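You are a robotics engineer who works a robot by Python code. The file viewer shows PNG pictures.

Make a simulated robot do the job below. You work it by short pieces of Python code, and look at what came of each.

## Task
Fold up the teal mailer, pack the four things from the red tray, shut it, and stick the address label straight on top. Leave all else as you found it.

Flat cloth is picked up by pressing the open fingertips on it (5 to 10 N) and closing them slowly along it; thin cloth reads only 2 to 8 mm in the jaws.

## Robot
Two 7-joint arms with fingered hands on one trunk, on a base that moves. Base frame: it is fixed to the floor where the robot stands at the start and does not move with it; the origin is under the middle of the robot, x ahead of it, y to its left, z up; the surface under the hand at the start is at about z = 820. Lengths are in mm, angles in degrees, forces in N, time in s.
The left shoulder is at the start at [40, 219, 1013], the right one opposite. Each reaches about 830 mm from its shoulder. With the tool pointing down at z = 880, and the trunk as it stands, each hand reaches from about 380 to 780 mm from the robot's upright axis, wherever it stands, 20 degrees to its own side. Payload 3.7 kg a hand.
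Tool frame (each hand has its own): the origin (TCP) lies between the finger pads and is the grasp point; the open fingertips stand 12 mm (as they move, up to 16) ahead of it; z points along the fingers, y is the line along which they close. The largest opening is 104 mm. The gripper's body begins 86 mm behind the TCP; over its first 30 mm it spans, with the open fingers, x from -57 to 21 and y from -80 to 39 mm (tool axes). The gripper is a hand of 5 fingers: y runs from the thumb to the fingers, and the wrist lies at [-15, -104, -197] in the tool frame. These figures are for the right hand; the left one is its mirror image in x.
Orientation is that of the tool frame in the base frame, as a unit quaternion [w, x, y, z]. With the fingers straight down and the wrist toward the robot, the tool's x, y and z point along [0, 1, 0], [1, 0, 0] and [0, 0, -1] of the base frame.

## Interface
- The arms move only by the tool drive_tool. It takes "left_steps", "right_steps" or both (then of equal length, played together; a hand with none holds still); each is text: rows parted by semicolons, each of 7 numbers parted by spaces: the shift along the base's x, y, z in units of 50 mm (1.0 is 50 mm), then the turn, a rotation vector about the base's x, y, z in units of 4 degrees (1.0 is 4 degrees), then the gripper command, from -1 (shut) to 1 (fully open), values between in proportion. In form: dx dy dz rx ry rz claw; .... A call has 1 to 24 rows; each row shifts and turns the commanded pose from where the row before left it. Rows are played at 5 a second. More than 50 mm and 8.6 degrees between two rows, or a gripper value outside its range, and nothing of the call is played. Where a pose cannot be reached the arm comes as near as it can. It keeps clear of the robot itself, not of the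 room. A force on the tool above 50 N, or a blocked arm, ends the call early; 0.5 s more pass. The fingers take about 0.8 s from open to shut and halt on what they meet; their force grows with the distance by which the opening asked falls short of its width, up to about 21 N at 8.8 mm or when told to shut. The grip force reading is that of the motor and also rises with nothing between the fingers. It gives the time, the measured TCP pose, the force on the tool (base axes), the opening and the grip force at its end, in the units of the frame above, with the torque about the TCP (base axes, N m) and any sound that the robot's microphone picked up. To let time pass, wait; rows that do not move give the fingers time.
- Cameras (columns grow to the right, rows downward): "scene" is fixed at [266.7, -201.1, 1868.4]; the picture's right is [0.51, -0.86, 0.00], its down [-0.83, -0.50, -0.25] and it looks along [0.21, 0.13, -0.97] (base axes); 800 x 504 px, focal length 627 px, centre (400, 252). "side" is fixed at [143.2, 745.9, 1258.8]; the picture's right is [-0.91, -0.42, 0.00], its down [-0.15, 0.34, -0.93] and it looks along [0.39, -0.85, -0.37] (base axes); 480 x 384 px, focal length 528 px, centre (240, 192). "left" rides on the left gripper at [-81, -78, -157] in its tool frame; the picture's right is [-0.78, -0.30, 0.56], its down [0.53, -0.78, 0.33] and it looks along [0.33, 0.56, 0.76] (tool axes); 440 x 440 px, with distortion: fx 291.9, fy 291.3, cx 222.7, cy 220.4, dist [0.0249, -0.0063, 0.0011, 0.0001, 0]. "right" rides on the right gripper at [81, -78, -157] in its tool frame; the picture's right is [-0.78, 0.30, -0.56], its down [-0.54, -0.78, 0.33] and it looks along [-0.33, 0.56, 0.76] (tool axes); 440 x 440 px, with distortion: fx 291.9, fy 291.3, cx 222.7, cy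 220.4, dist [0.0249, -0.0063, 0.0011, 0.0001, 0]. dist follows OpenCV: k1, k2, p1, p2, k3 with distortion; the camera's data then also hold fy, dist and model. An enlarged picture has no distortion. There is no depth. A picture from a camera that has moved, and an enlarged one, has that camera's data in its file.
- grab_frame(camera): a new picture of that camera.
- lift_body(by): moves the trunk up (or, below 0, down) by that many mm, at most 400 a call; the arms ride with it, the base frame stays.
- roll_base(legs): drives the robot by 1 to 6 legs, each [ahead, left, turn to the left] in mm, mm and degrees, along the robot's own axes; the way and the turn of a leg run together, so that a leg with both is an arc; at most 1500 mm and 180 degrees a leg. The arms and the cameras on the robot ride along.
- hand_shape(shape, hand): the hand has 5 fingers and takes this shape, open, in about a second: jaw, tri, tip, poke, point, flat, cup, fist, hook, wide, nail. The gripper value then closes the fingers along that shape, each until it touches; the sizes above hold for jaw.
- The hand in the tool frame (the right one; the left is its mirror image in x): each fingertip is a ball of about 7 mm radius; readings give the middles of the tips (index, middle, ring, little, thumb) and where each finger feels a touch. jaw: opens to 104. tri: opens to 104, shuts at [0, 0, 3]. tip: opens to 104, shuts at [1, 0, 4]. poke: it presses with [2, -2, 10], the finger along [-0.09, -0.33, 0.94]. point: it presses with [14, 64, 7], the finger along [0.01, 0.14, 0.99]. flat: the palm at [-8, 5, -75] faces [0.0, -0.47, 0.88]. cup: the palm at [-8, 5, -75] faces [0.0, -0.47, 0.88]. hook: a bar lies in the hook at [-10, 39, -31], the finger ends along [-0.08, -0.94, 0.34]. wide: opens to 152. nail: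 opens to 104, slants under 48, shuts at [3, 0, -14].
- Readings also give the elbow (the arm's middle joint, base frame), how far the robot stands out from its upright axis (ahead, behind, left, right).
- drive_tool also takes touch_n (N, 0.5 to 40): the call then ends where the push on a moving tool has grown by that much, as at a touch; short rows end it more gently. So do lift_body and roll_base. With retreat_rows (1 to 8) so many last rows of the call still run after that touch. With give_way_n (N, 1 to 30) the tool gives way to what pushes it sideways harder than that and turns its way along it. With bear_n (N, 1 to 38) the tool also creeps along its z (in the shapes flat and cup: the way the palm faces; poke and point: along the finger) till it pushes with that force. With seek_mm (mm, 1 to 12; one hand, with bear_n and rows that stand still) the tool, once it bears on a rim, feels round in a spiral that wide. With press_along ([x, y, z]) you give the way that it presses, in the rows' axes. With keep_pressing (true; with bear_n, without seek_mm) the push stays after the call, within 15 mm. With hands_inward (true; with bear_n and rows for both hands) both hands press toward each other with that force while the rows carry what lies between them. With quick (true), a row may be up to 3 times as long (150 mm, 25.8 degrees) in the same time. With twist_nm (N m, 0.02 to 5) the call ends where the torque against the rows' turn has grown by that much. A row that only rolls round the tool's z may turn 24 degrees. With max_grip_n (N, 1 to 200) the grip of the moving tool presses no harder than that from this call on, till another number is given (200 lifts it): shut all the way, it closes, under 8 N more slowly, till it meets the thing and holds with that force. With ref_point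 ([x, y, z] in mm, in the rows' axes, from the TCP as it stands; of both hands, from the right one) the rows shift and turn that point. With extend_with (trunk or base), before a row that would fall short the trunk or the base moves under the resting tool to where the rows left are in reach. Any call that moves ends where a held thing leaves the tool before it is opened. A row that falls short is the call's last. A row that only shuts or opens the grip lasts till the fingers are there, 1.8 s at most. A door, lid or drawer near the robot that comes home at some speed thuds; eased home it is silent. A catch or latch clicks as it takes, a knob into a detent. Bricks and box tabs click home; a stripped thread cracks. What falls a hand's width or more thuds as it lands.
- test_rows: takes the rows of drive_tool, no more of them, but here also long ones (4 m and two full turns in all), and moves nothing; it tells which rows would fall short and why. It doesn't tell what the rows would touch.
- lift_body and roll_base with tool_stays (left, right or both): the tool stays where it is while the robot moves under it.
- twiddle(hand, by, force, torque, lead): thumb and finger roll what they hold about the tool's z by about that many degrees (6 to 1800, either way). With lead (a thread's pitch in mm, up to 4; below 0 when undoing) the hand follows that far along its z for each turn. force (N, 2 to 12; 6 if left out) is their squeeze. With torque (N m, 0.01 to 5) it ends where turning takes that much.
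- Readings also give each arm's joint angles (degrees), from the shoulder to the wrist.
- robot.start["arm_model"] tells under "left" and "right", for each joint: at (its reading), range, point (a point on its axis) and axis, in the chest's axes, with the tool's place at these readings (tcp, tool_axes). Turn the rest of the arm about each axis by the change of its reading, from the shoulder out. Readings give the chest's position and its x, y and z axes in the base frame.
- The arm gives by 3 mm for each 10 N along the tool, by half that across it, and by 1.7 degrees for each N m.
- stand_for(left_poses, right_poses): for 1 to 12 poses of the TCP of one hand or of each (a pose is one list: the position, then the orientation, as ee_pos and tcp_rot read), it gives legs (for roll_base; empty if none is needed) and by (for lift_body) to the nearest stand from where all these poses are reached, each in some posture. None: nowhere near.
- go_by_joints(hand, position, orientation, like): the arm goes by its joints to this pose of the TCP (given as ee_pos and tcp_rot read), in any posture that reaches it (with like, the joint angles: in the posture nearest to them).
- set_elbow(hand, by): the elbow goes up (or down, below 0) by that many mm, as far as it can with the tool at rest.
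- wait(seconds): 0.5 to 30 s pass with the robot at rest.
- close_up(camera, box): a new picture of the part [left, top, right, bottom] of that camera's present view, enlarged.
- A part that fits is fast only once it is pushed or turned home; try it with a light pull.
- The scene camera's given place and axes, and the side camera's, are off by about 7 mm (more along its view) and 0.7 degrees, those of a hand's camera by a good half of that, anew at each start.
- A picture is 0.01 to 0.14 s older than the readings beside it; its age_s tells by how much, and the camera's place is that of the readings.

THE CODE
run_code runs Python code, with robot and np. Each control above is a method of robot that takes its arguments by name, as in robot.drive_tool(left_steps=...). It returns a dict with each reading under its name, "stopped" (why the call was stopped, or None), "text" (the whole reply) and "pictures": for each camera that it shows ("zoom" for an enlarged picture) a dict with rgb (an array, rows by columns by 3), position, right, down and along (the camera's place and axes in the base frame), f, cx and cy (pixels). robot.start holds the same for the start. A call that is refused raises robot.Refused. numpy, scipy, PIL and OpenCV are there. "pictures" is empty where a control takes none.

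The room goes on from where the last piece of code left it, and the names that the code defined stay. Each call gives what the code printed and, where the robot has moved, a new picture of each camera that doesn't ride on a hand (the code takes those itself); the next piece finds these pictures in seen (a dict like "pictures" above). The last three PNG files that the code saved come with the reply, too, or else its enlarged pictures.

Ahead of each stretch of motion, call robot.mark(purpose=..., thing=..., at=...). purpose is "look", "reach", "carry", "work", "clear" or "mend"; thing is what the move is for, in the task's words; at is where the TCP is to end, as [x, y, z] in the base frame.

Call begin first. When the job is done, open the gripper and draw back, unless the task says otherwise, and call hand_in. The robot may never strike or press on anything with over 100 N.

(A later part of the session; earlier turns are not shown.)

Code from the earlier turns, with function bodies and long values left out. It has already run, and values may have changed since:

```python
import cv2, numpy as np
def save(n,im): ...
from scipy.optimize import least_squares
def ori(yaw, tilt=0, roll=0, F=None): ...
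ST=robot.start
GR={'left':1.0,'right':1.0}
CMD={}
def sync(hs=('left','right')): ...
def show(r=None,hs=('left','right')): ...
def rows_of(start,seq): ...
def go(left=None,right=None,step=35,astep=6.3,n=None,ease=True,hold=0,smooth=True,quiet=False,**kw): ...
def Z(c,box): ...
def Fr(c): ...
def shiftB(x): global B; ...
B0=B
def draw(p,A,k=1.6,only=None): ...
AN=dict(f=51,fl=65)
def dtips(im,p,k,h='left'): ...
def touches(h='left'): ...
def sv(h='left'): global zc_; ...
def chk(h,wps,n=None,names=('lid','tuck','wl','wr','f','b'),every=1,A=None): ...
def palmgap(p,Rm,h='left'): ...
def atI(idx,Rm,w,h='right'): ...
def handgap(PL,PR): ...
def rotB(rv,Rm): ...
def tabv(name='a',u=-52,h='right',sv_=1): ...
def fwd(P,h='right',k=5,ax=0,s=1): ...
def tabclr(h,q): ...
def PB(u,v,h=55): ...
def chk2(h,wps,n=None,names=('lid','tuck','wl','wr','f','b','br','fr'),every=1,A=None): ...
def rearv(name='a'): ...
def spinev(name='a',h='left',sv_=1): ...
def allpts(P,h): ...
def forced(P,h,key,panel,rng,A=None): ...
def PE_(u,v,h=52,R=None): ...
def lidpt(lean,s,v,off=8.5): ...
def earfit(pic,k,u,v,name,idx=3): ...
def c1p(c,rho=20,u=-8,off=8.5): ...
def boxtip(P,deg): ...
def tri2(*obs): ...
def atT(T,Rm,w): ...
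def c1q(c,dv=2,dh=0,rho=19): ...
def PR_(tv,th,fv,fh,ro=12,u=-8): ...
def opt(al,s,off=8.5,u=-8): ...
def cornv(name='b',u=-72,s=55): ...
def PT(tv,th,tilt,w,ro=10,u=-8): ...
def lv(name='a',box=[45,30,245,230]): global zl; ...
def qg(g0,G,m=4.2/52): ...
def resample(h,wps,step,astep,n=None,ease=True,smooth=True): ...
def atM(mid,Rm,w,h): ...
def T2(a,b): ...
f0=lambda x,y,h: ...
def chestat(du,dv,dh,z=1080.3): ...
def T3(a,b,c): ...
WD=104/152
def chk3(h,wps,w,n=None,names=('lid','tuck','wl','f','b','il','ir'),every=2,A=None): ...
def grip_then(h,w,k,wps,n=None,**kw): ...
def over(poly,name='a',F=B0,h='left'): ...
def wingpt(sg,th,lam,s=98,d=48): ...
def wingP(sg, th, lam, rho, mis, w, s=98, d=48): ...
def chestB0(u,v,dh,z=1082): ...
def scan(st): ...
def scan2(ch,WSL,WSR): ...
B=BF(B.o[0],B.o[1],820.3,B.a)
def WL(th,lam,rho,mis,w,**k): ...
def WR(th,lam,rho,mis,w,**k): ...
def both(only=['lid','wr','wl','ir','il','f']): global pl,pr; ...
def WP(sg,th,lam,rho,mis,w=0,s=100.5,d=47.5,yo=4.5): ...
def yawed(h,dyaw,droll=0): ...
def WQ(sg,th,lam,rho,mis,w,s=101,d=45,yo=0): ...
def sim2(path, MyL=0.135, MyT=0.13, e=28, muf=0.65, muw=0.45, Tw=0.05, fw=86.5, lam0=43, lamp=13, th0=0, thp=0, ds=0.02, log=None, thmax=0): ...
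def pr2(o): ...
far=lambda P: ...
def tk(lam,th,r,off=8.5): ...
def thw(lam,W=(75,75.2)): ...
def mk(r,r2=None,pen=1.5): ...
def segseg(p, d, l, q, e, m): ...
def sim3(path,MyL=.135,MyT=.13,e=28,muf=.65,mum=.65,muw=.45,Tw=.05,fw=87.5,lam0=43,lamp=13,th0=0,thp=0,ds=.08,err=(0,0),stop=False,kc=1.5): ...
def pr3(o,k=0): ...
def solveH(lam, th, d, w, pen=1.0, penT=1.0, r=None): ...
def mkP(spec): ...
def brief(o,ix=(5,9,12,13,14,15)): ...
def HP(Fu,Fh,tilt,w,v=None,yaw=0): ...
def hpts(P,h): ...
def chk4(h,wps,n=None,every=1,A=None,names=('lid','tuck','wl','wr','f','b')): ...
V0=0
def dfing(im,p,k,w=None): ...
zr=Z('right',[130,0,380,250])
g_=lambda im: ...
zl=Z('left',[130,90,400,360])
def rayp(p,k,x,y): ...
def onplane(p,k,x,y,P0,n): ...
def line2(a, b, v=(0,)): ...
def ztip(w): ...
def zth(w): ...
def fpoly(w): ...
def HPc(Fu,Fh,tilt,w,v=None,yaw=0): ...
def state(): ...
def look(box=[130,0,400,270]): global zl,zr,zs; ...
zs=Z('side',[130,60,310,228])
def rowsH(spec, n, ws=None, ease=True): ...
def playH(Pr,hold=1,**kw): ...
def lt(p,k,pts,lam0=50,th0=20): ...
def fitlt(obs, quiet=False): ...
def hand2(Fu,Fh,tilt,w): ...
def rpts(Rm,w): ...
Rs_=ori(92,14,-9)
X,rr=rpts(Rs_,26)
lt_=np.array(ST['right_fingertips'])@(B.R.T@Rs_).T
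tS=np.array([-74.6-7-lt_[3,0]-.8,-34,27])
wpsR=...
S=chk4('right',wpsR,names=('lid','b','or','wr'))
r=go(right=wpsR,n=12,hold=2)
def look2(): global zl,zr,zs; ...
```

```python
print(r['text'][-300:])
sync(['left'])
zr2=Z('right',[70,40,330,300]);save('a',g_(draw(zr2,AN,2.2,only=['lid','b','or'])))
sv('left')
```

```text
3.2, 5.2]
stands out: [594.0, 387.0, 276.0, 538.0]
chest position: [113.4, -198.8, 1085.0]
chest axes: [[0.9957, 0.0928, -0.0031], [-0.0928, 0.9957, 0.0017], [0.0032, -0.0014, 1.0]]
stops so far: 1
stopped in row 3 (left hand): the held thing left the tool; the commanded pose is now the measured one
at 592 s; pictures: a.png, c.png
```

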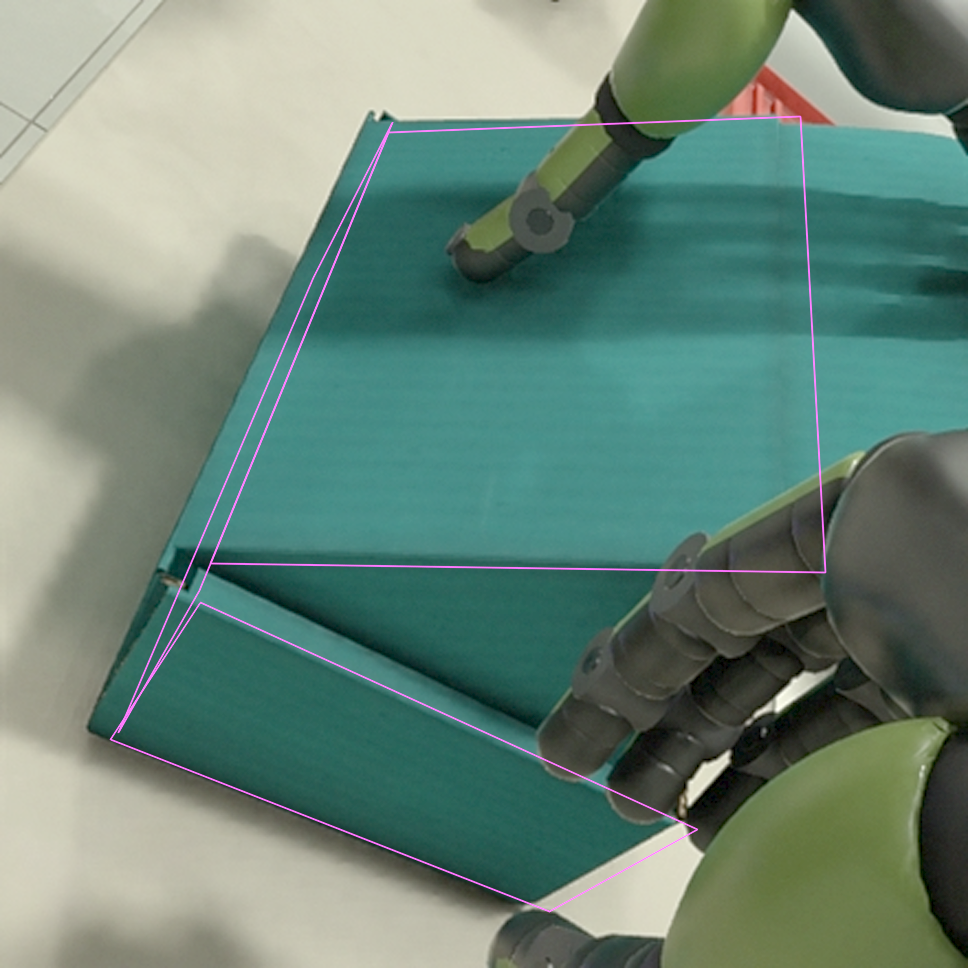

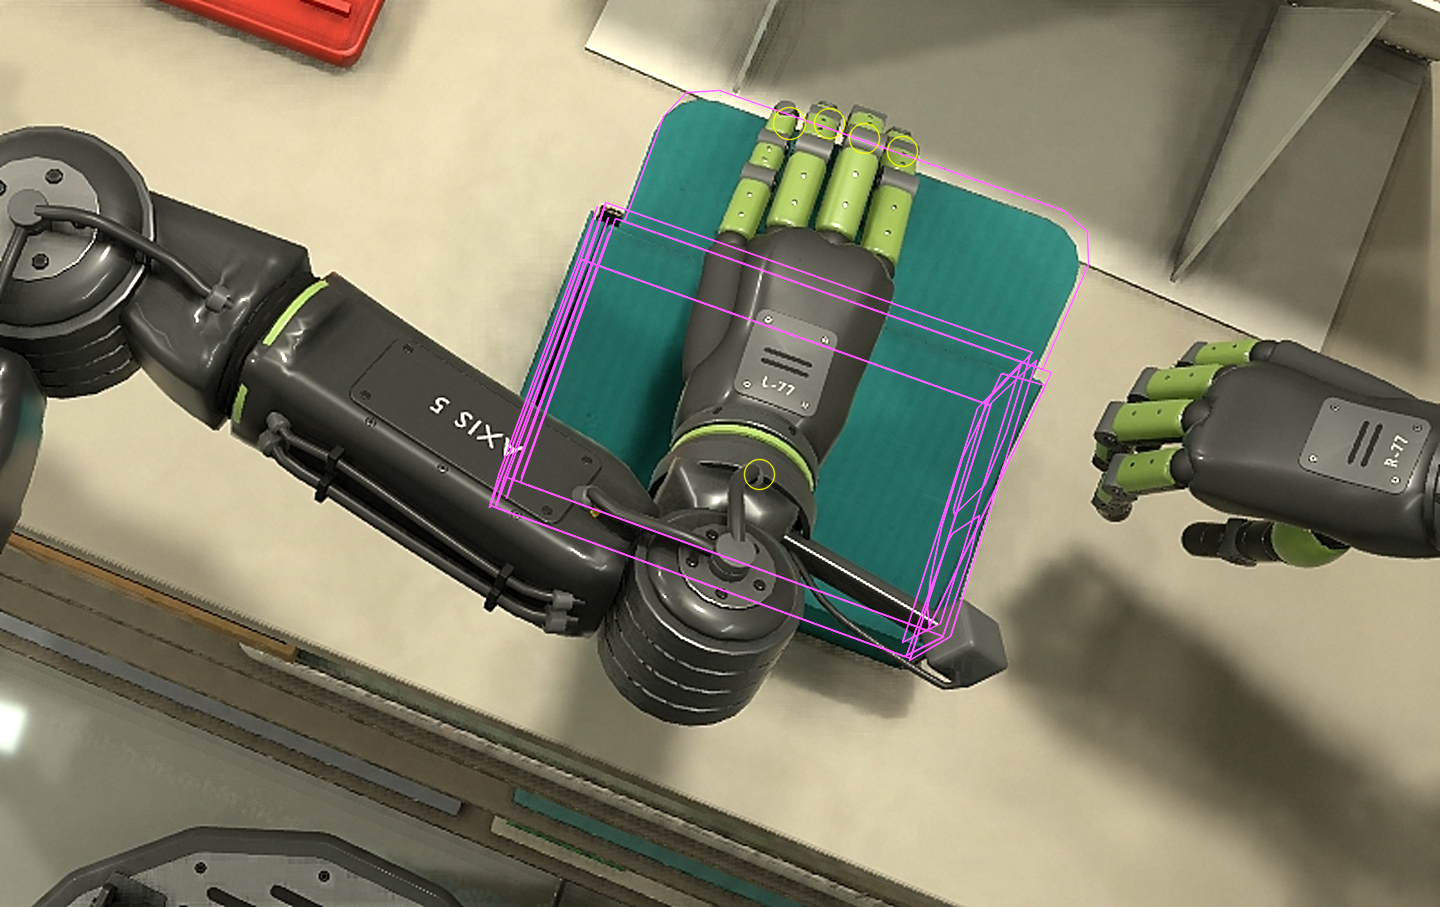

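```python
shiftB([-4.5,0,0])
fitlt([(zl,2.2,'K',745,335),(zl,2.2,'K',440,520),(zl,2.2,'E',380,302),(zl,2.2,'E',510,197),(zr2,2.2,'L',760,116),(zr2,2.2,'l',900,126),(zr2,2.2,'K',780,200),(zr2,2.2,'K',784,450),(zr2,2.2,'R',600,556)])
state()
wpsR=[(B.w([-60,-158,125]),ori(88,4,-2)),(B.w([-122,-108,76]),ori(94,4,-5)),(B.w([-132,-58,38]),ori(94,10,-8)),(B.w(tS+[-1,0,1]),Rs_)]
robot.mark(purpose='reach',thing="steady the mailer's back wall",at=B.w(tS).tolist())
r=go(right=wpsR,n=11,hold=2);show(r,['left']);touches('right');state();print(B0.l(ST['right_elbow']))
look2()
```

```text
lam 52.0 th 4.3 du -2.1 [-1.8 -3.6 -0.  -0.4 -1.7 -0.6  2.3  3.1  1.  -0.3] tip [ 93.1 201.1]
ball [101.3   2.8 195.7] thumb [-38.4   0.2 121.4] tilt 28.1 w 144.1 tool tips [[78.2, -11.4], [78.1, -9.3], [-80.1, -10.5]]
touch 0 [ 89.7  -6.2 202.8]
t 595.1 stopped None {'left_mean force': [1.43, 0.16, 1.51], 'left_touch': [[-7.4, 72.0, -21.5], None, None, None, None], 'right_mean force': [-2.96, -1.44, 1.2], 'right_touch': [None, None, None, [-50.5, 28.6, -33.1], None]}
  right tcp [-123.3  -33.3   27.4] err [-1.7  0.7 -0.6] F [-3.6 -1.8  0.3] w 26.6 gf 0.1 elbow [-344. -381.  172.] q [ 49.  63. -56. 121. 108. -57. -58.]
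    tips [[-129.7, -12.9, 27.3], [-113.0, -12.3, 29.7], [-96.8, -12.8, 35.6], [-86.1, -13.5, 50.5], [-121.1, -53.1, 19.7]]
t 595.1 stopped None {'left_mean force': [1.43, 0.16, 1.51], 'left_touch': [[-7.4, 72.0, -21.5], None, None, None, None], 'right_mean force': [-2.96, -1.44, 1.2], 'right_touch': [None, None, None, [-50.5, 28.6, -33.1], None]}
  left tcp [ 36.4  -0.  148.8] err [-0.8 -0.4 -1. ] F [ 2.6 -0.3  0.8] w 144.2 gf 0.0 elbow [-101.  307.  254.] q [  88.    2.  -86.  101.   23. -104.   92.]
    tips [[100.5, -6.2, 195.6], [101.0, 11.0, 193.6], [101.0, 27.8, 196.5], [86.4, 45.4, 213.6], [-37.2, -0.1, 121.8]]
touch 3 [-80.4 -11.9  74. ]
ball [100.8   2.4 194.6] thumb [-37.2  -0.1 121.8] tilt 28.0 w 144.2 tool tips [[78.6, -11.2], [78.1, -9.3], [-77.7, -10.7]]
touch 0 [ 89.9  -7.3 201.6]
[-350.9 -468.4  173.9]
at 595 s; pictures: scene, side, a.png, b.png, c.png
```

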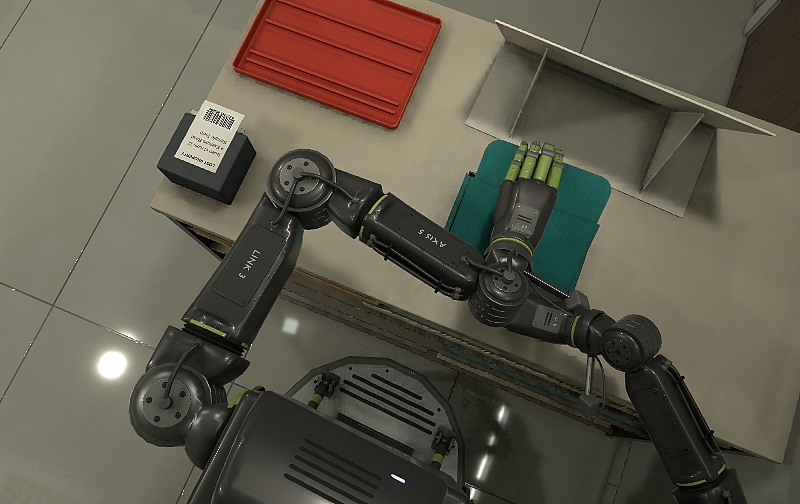

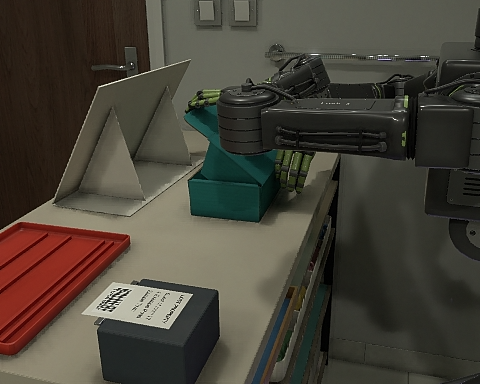

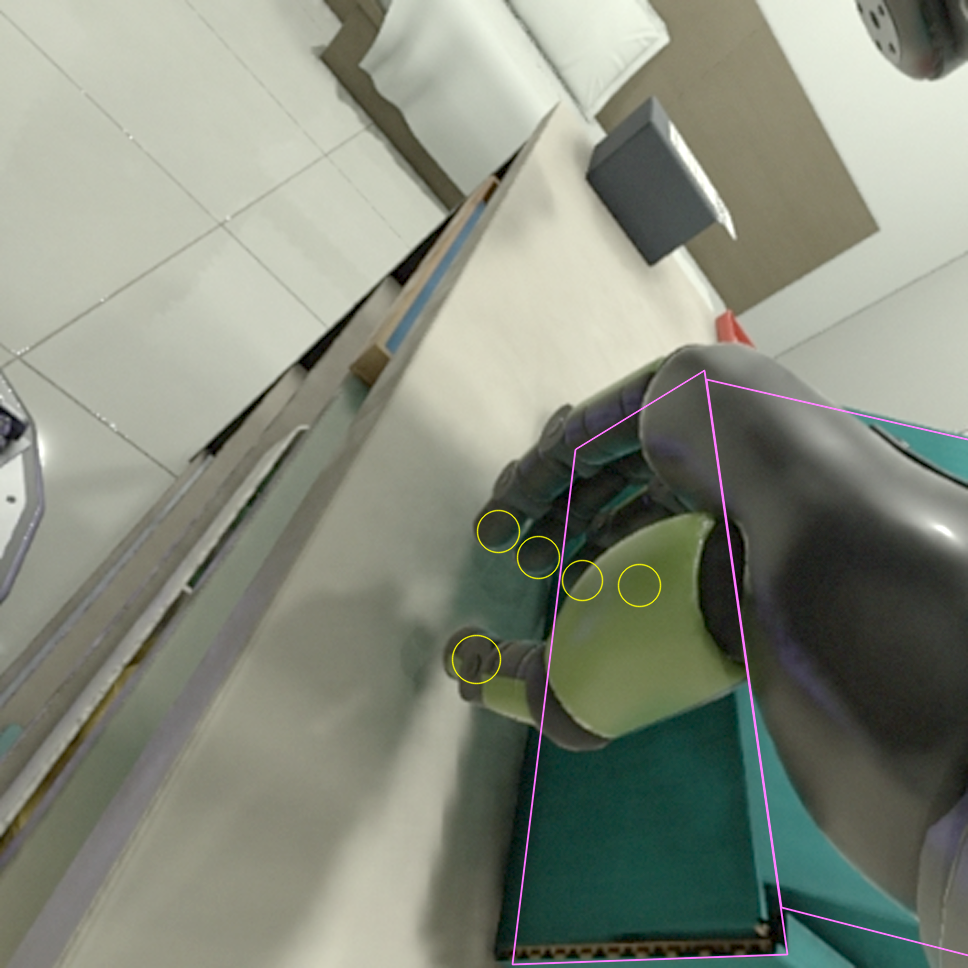

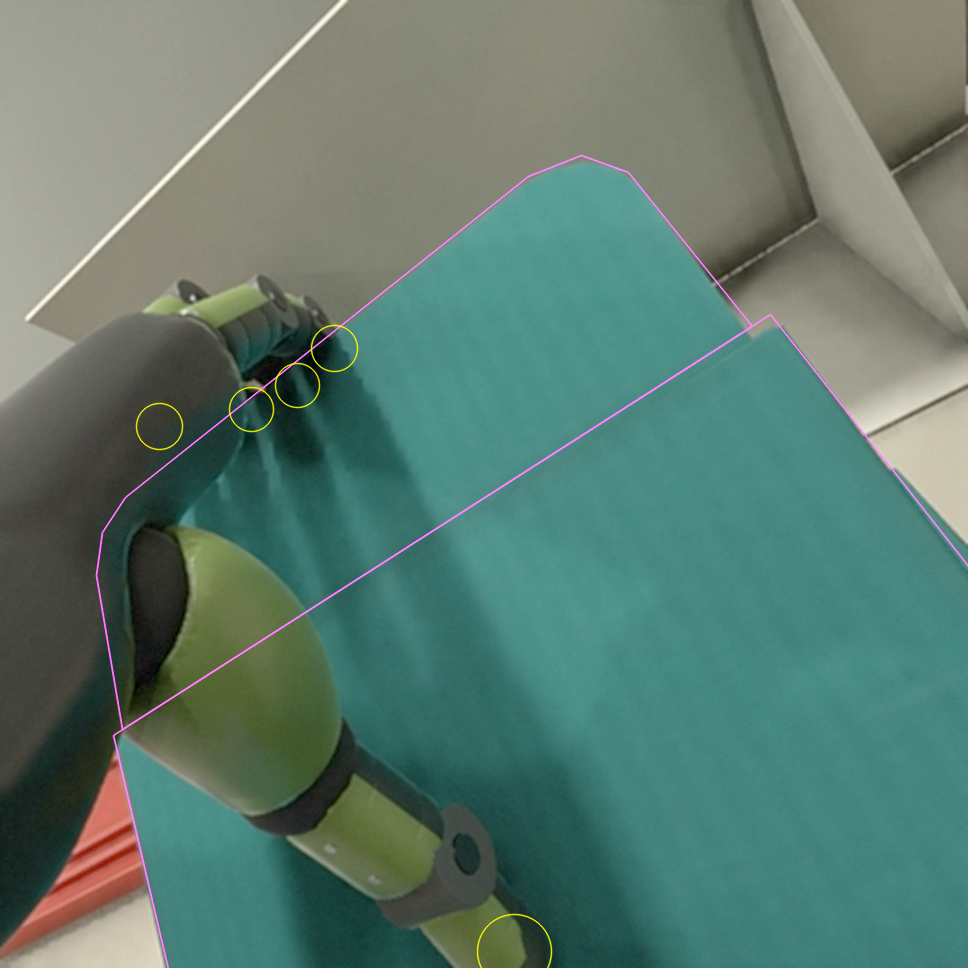

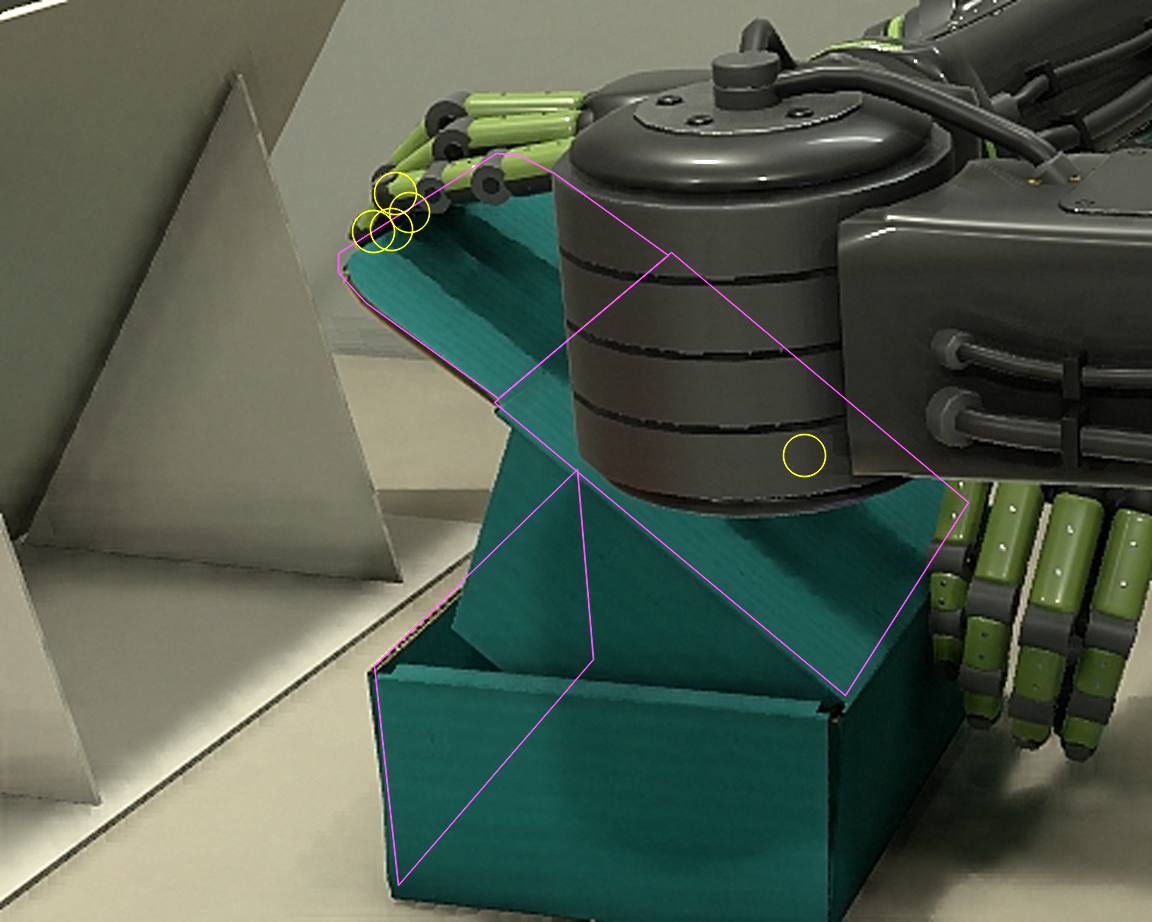

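```python
TH=None;DU=-2.2;AN['b']=86.3
def HP(Fu,Fh,tilt,w,v=None,yaw=0):
    t=hand2(Fu,Fh,tilt,w)[5];return (B.w([t[0]+DU,V0 if v is None else v,t[1]]),ori(yaw,tilt,0),w*WD)
OFFL=np.array([-0.8,-0.4,-2.1]);W=(GR['left']+1)*76;print(W)
now=solveH(52,6,10,W,1,-2.6);print(now,B.l(HPc(*now[0])[0]),B.l(CMD['left'][0]))
spec=[(52,6,10,W,1,-2.6),(51.5,14,10,W,3.5,-2),(51,30,10,W,3.5,-1),(51,45,10,W,2.6,0),(51,60,10,W,2,0),(51,76,10,W,1.6,0)]
P=mkP(spec);print(np.round(P,1).tolist())
for kw in({},dict(MyT=.18,MyL=.19),dict(muf=.45),dict(err=(0,3)),dict(err=(0,-2))):
    pr3(sim3([P[0]]+[(p[0],p[1]-1,p[2],p[3]) for p in P[1:]],lam0=52,lamp=24,th0=6,kc=1.0,stop=True,fw=85.5,**kw))
```

```text
143.0
((np.float64(105.71427359510268), np.float64(196.9140084226808), np.float64(28.258047707440547), np.float64(143.0)), 61) [ 39.7   0.4 152.4] [ 37.2   0.3 149.8]
[61, 58, 55, 49, 41, 28]
[[105.7, 196.9, 28.3, 143.0], [107.1, 187.9, 25.3, 143.0], [111.0, 170.4, 19.4, 143.0], [111.7, 152.3, 14.1, 143.0], [107.7, 134.6, 9.5, 143.0], [98.6, 117.8, 6.4, 143.0]]
[107.0, 187.0, 25.0, 143.0] lam 52 th 15 X -0.5 F -2.7 -2.4 tip 97 192 {'Mt': (0.1, 68, 0), 'Dt': (3.6, 68, 10)}
[111.0, 169.0, 19.0, 143.0] lam 52 th 28 X -1.0 F -3.5 -2.7 tip 102 176 {'Mt': (0.4, 68, 0), 'Dt': (4.0, 68, 10)}
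[112.0, 151.0, 14.0, 143.0] lam 52 th 43 X -1.0 F -2.8 -2.6 tip 103 158 {'Mt': (0.2, 68, 0), 'Dt': (3.4, 68, 11), 'Tl': (0.7, 49, 0)}
[108.0, 134.0, 10.0, 143.0] lam 52 th 58 X -1.0 F -2.4 -2.4 tip 99 141 {'Mt': (0.1, 67, 0), 'Dt': (2.8, 68, 11), 'Tl': (1.0, 41, 0)}
[99.0, 117.0, 6.0, 143.0] lam 51 th 75 X -1.0 F -2.0 -2.5 tip 90 125 {'Mt': (0.2, 66, 0), 'Dt': (2.3, 68, 11), 'Tl': (1.3, 28, 0)}
[-3.5, 0.0, -2.7]
[107.0, 187.0, 25.0, 143.0] lam 52 th 14 X -0.4 F -2.9 -2.9 tip 97 192 {'Mt': (0.3, 68, 0), 'Dt': (3.8, 68, 10)}
[111.0, 169.0, 19.0, 143.0] lam 52 th 27 X -1.0 F -4.0 -3.5 tip 103 176 {'Mt': (0.8, 68, 0), 'Dt': (4.5, 68, 11)}
[112.0, 151.0, 14.0, 143.0] lam 52 th 42 X -1.0 F -3.4 -3.1 tip 104 159 {'Mt': (0.6, 68, 0), 'Dt': (3.9, 68, 11), 'Tl': (0.5, 49, 0)}
[108.0, 134.0, 10.0, 143.0] lam 52 th 57 X -1.0 F -2.9 -2.9 tip 100 142 {'Mt': (0.5, 67, 0), 'Dt': (3.4, 68, 11), 'Tl': (0.8, 41, 0)}
[99.0, 117.0, 6.0, 143.0] lam 52 th 74 X -1.0 F -2.7 -2.9 tip 90 125 {'Mt': (0.5, 65, 0), 'Dt': (2.9, 68, 11), 'Tl': (1.2, 28, 0)}
[-4.3, 0.0, -3.5]
[107.0, 187.0, 25.0, 143.0] lam 52 th 15 X -0.5 F -2.7 -2.4 tip 97 192 {'Mt': (0.1, 68, 0), 'Dt': (3.6, 68, 10)}
[111.0, 169.0, 19.0, 143.0] lam 52 th 28 X -1.0 F -3.5 -2.7 tip 102 176 {'Mt': (0.4, 68, 0), 'Dt': (4.0, 68, 10)}
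[112.0, 151.0, 14.0, 143.0] lam 52 th 43 X -1.0 F -2.7 -2.5 tip 103 158 {'Mt': (0.2, 68, 0), 'Dt': (3.4, 68, 11), 'Tl': (0.7, 49, 0)}
[108.0, 134.0, 10.0, 143.0] lam 52 th 58 X -1.0 F -2.3 -2.3 tip 99 141 {'Mt': (0.1, 67, 0), 'Dt': (2.8, 68, 11), 'Tl': (1.0, 41, 0)}
[99.0, 117.0, 6.0, 143.0] lam 51 th 75 X -1.0 F -1.8 -2.3 tip 90 125 {'Mt': (0.2, 66, 0), 'Dt': (2.3, 68, 11), 'Tl': (1.3, 28, 0)}
[-3.5, 0.0, -2.7]
[107.0, 187.0, 25.0, 143.0] lam 51 th 12 X -0.5 F -2.8 -2.5 tip 95 196 {'Mt': (1.0, 68, 0), 'Dt': (2.5, 68, 13)}
[111.0, 169.0, 19.0, 143.0] lam 51 th 27 X -1.0 F -3.9 -2.8 tip 101 180 {'Mt': (1.5, 68, 0), 'Dt': (3.1, 68, 13)}
[112.0, 151.0, 14.0, 143.0] lam 50 th 43 X -1.0 F -2.7 -1.9 tip 101 163 {'Mt': (1.1, 68, 0), 'Dt': (2.3, 68, 13)}
[108.0, 134.0, 10.0, 143.0] lam 50 th 58 X -1.0 F -2.2 -1.4 tip 97 146 {'Mt': (0.9, 68, 0), 'Dt': (1.8, 68, 13)}
[99.0, 117.0, 6.0, 143.0] lam 50 th 75 X -1.0 F -2.0 -1.1 tip 88 130 {'Mt': (0.8, 68, 0), 'Dt': (1.6, 68, 14)}
[-4.1, 0.0, -2.9]
[107.0, 187.0, 25.0, 143.0] lam 51 th 16 X -1.0 F -3.9 -4.2 tip 98 190 {'Mt': (0.9, 68, 0), 'Dt': (4.0, 68, 11), 'Tl': (1.0, 57, 0)}
[111.0, 169.0, 19.0, 143.0] lam 52 th 30 X -1.0 F -4.2 -4.4 tip 102 174 {'Mt': (1.1, 68, 0), 'Dt': (4.2, 68, 11), 'Tl': (1.4, 53, 0)}
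[112.0, 151.0, 14.0, 143.0] lam 52 th 44 X -1.0 F -3.2 -4.5 tip 103 157 {'Mt': (0.8, 68, 0), 'Dt': (3.4, 68, 11), 'Tl': (2.3, 48, 0)}
[108.0, 134.0, 10.0, 143.0] lam 52 th 59 X -1.0 F -2.4 -4.1 tip 99 140 {'Mt': (0.6, 67, 0), 'Dt': (2.8, 68, 12), 'Tl': (2.5, 40, 0)}
[99.0, 117.0, 6.0, 143.0] lam 51 th 75 X -1.0 F -2.0 -4.1 tip 89 124 {'Mt': (0.6, 66, 0), 'Dt': (2.2, 68, 12), 'Tl': (2.7, 27, 0)}
[-4.6, 0.0, -4.7]
at 595 s; pictures: none, as the robot has not moved
```

```python
TE=65.7
def solveH(lam,th,d,w,pen=1.,penT=1.,r=None):
    tip=tk(lam,th,TE,0);Hh=np.array([-74.3,77.1]);nl=np.array([-np.cos(np.radians(lam)),np.sin(np.radians(lam))])
    def res(x):
        Q=hand2(x[0],x[1],x[2],w);e_=(Q[3]-Q[2])/np.linalg.norm(Q[3]-Q[2]);n_=np.array([e_[1],-e_[0]])
        a=(Q[3]-tk(lam,th,r,8.5-pen)) if r else (Q[3]-d*e_+n_*(8.5-pen)-tip)
        return np.r_[a,(Q[4]-Hh)@nl-(8.5-penT)]
    x=least_squares(res,[tip[0]+8,tip[1]-d,10]).x;Q=hand2(*x,w);return (x[0],x[1],x[2],w),round(float((Q[4]-Hh)@[nl[1],-nl[0]]))
spec=[(52,8,10,W,1.5,-2.2),(51.5,15,10,W,3.5,-1.5),(51,30,10,W,3.8,-.5),(51,45,10,W,3,.3),(51,60,10,W,2.3,.3),(51,77,10,W,2,0)]
print(B.l(HPc(*solveH(*spec[0])[0])[0]),B.l(CMD['left'][0]))
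Pr=rowsH(spec,13);print(np.round(Pr,1).tolist())
print([handgap(HP(*p)[:2]+(143,),CMD['right']+(26,)) for p in Pr[-3:]])
robot.mark(purpose='work',thing="fold the mailer's tuck flap",at=HPc(*Pr[-1])[0].tolist())
r=playH(Pr,2);state();show(r,['right'])
AN.update(lid=51+90-86.3,tuck=77)
look2()
```

```text
[ 38.4   0.4 149.7] [ 37.2   0.3 149.8]
[[105.6, 189.6, 26.3, 143.0], [106.2, 185.1, 24.9, 143.0], [107.6, 180.0, 23.2, 143.0], [108.7, 173.7, 21.1, 143.0], [109.5, 166.5, 18.8, 143.0], [110.0, 158.5, 16.5, 143.0], [109.4, 150.4, 14.2, 143.0], [108.0, 142.5, 12.1, 143.0], [105.9, 135.6, 10.4, 143.0], [103.4, 129.7, 9.1, 143.0], [100.9, 125.0, 8.2, 143.0], [98.5, 121.2, 7.6, 143.0], [96.1, 118.0, 7.1, 143.0]]
[(18, 'thumb', 'fing'), (15, 'thumb', 'fing'), (12, 'thumb', 'fing')]
t 598.6 stopped None {'left_mean force': [3.11, 0.76, 1.49], 'left_touch': [[-7.6, 69.9, -20.4], None, None, [47.7, 24.1, -69.4], None], 'right_mean force': [-5.12, -0.9, -0.34], 'right_touch': [None, None, None, [-55.9, 28.0, -33.2], None]}
  left tcp [16.9  1.3 99.4] err [-0.8  0.9 -0.5] F [ 2.3 -0.4  1.7] w 143.8 gf 0.2 elbow [-103.  305.  224.] q [  82.    2.  -78.   95.   38. -103.   86.]
    tips [[92.5, -3.9, 118.7], [93.2, 12.6, 118.0], [94.2, 29.4, 120.8], [86.6, 47.0, 142.0], [-61.6, 0.8, 100.7]]
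ball [ 92.9   4.4 118.3] thumb [-61.6   0.8 100.7] tilt 6.9 w 143.8 tool tips [[77.4, -10.0], [78.1, -9.3], [-77.7, -10.7]]
touch 0 [ 83.8  -5.9 128.1]
touch 3 [ 32.2  49.1 171.2]
t 598.6 stopped None {'left_mean force': [3.11, 0.76, 1.49], 'left_touch': [[-7.6, 69.9, -20.4], None, None, [47.7, 24.1, -69.4], None], 'right_mean force': [-5.12, -0.9, -0.34], 'right_touch': [None, None, None, [-55.9, 28.0, -33.2], None]}
  right tcp [-122.4  -33.5   26.3] err [-0.8  0.5 -1.7] F [-5.   0.2  0.5] w 26.6 gf 0.0 elbow [-344. -381.  172.] q [ 49.  63. -56. 121. 108. -57. -59.]
    tips [[-128.9, -13.1, 26.1], [-112.2, -12.5, 28.6], [-96.0, -12.9, 34.5], [-81.7, -13.9, 50.4], [-120.1, -53.4, 18.7]]
at 599 s; pictures: scene, side, a.png, b.png, c.png
```

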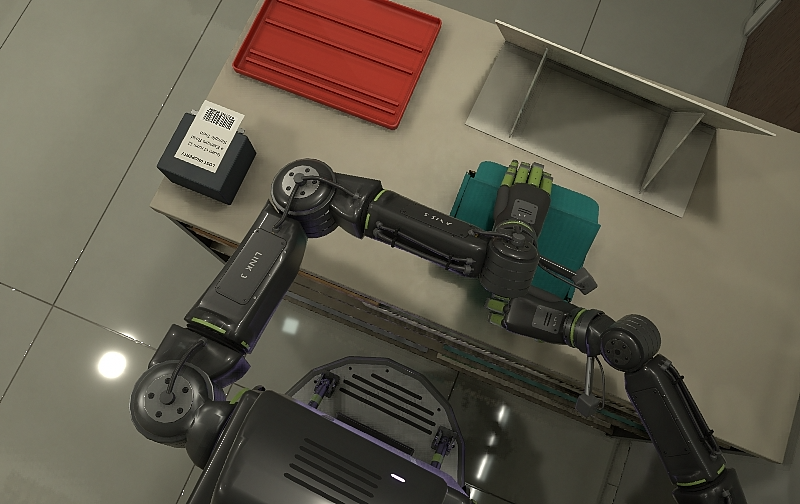

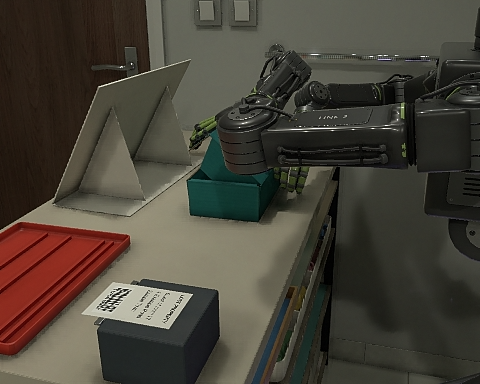

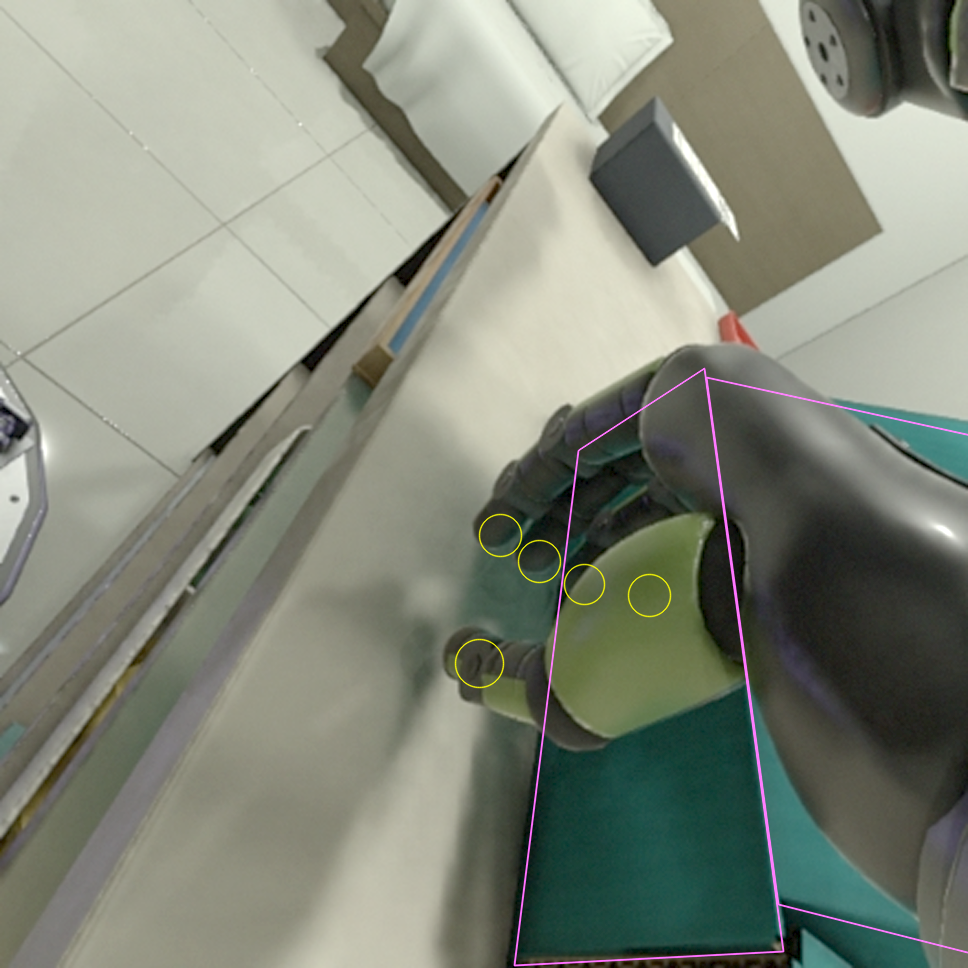

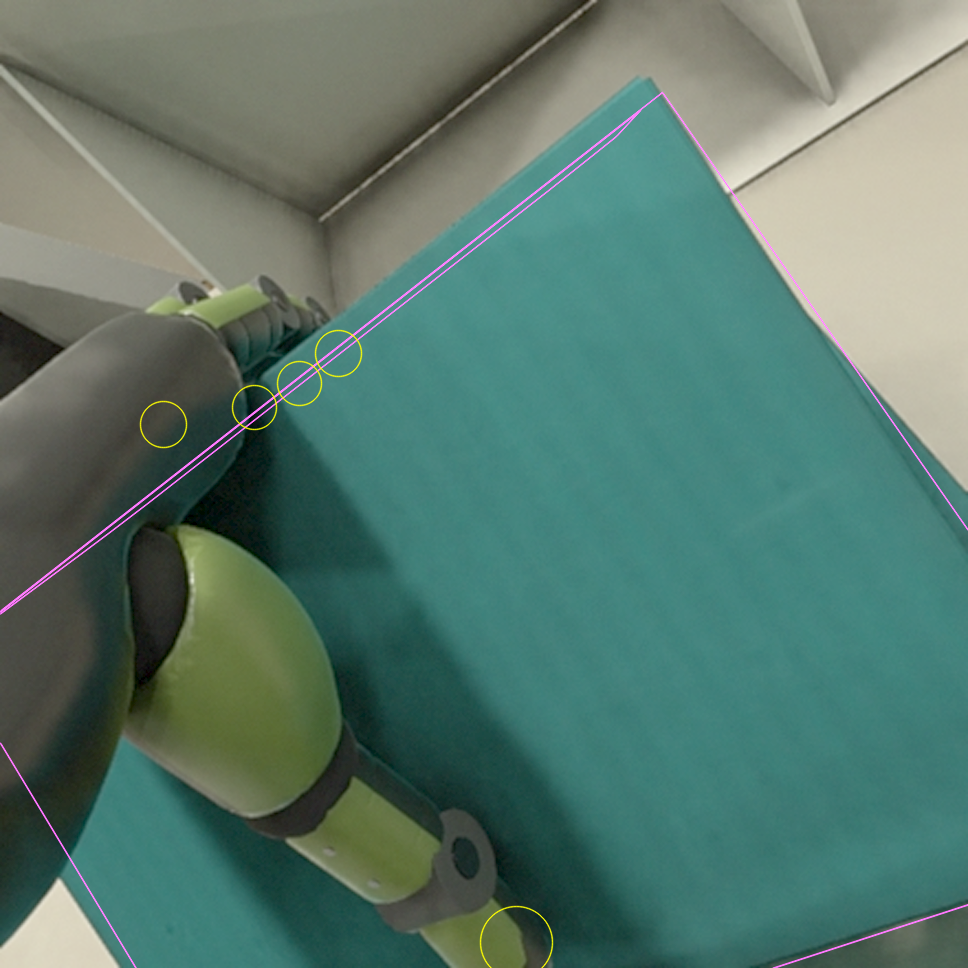

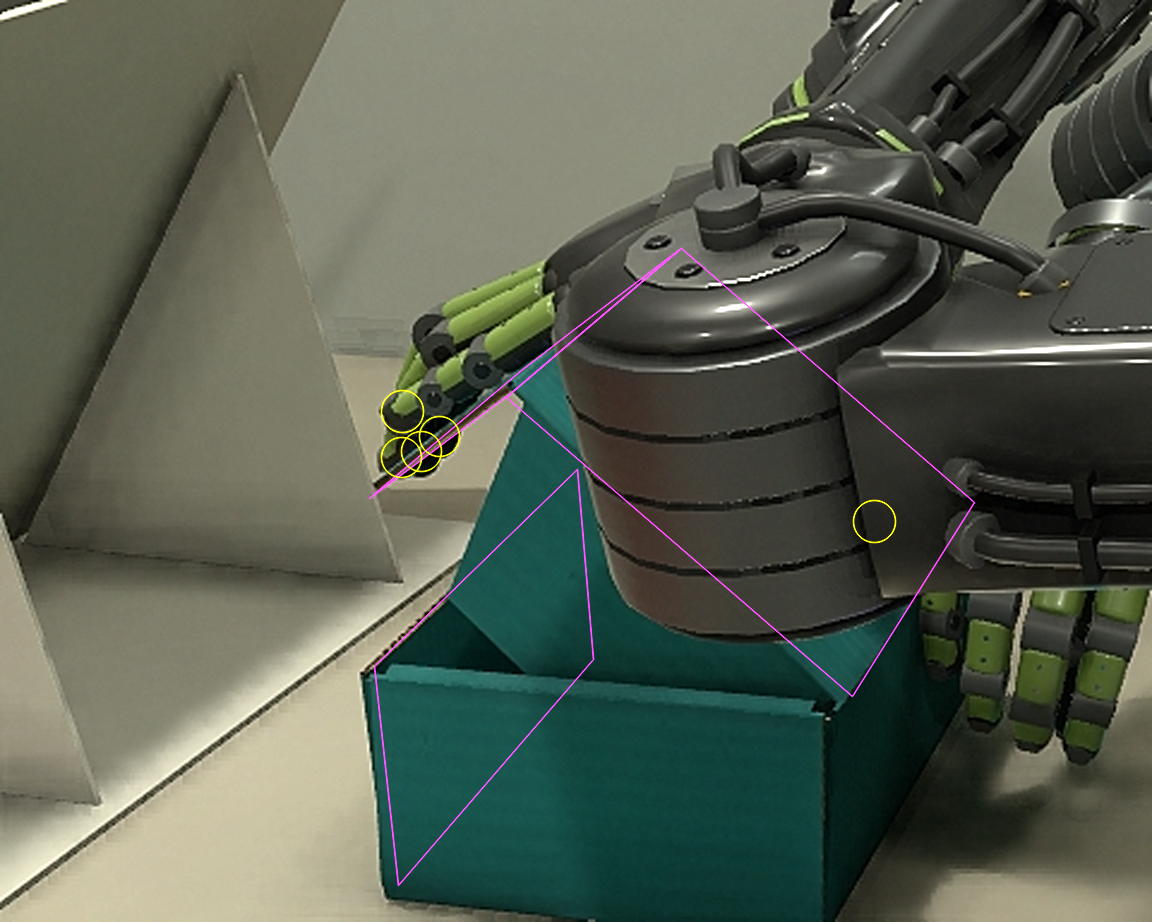

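```python
zc=Z('scene',[430,140,630,310]);print(zc['rgb'].shape);save('a',np.clip(draw(zc,AN,2,only=['lid','tuck','f','b','ol','or'])*1.6,0,255))
zs=Z('side',[175,125,295,225]);print(zs['rgb'].shape);save('c',np.clip(draw(zs,AN,2.4,only=['lid','tuck','f','ol'])*1.8,0,255))
zl=Fr('left');save('b',g_(draw(zl,AN,2.2,only=['lid','b','or'])))
```

```text
(504, 800, 3)
(384, 480, 3)
at 599 s; pictures: a.png, c.png, b.png
```

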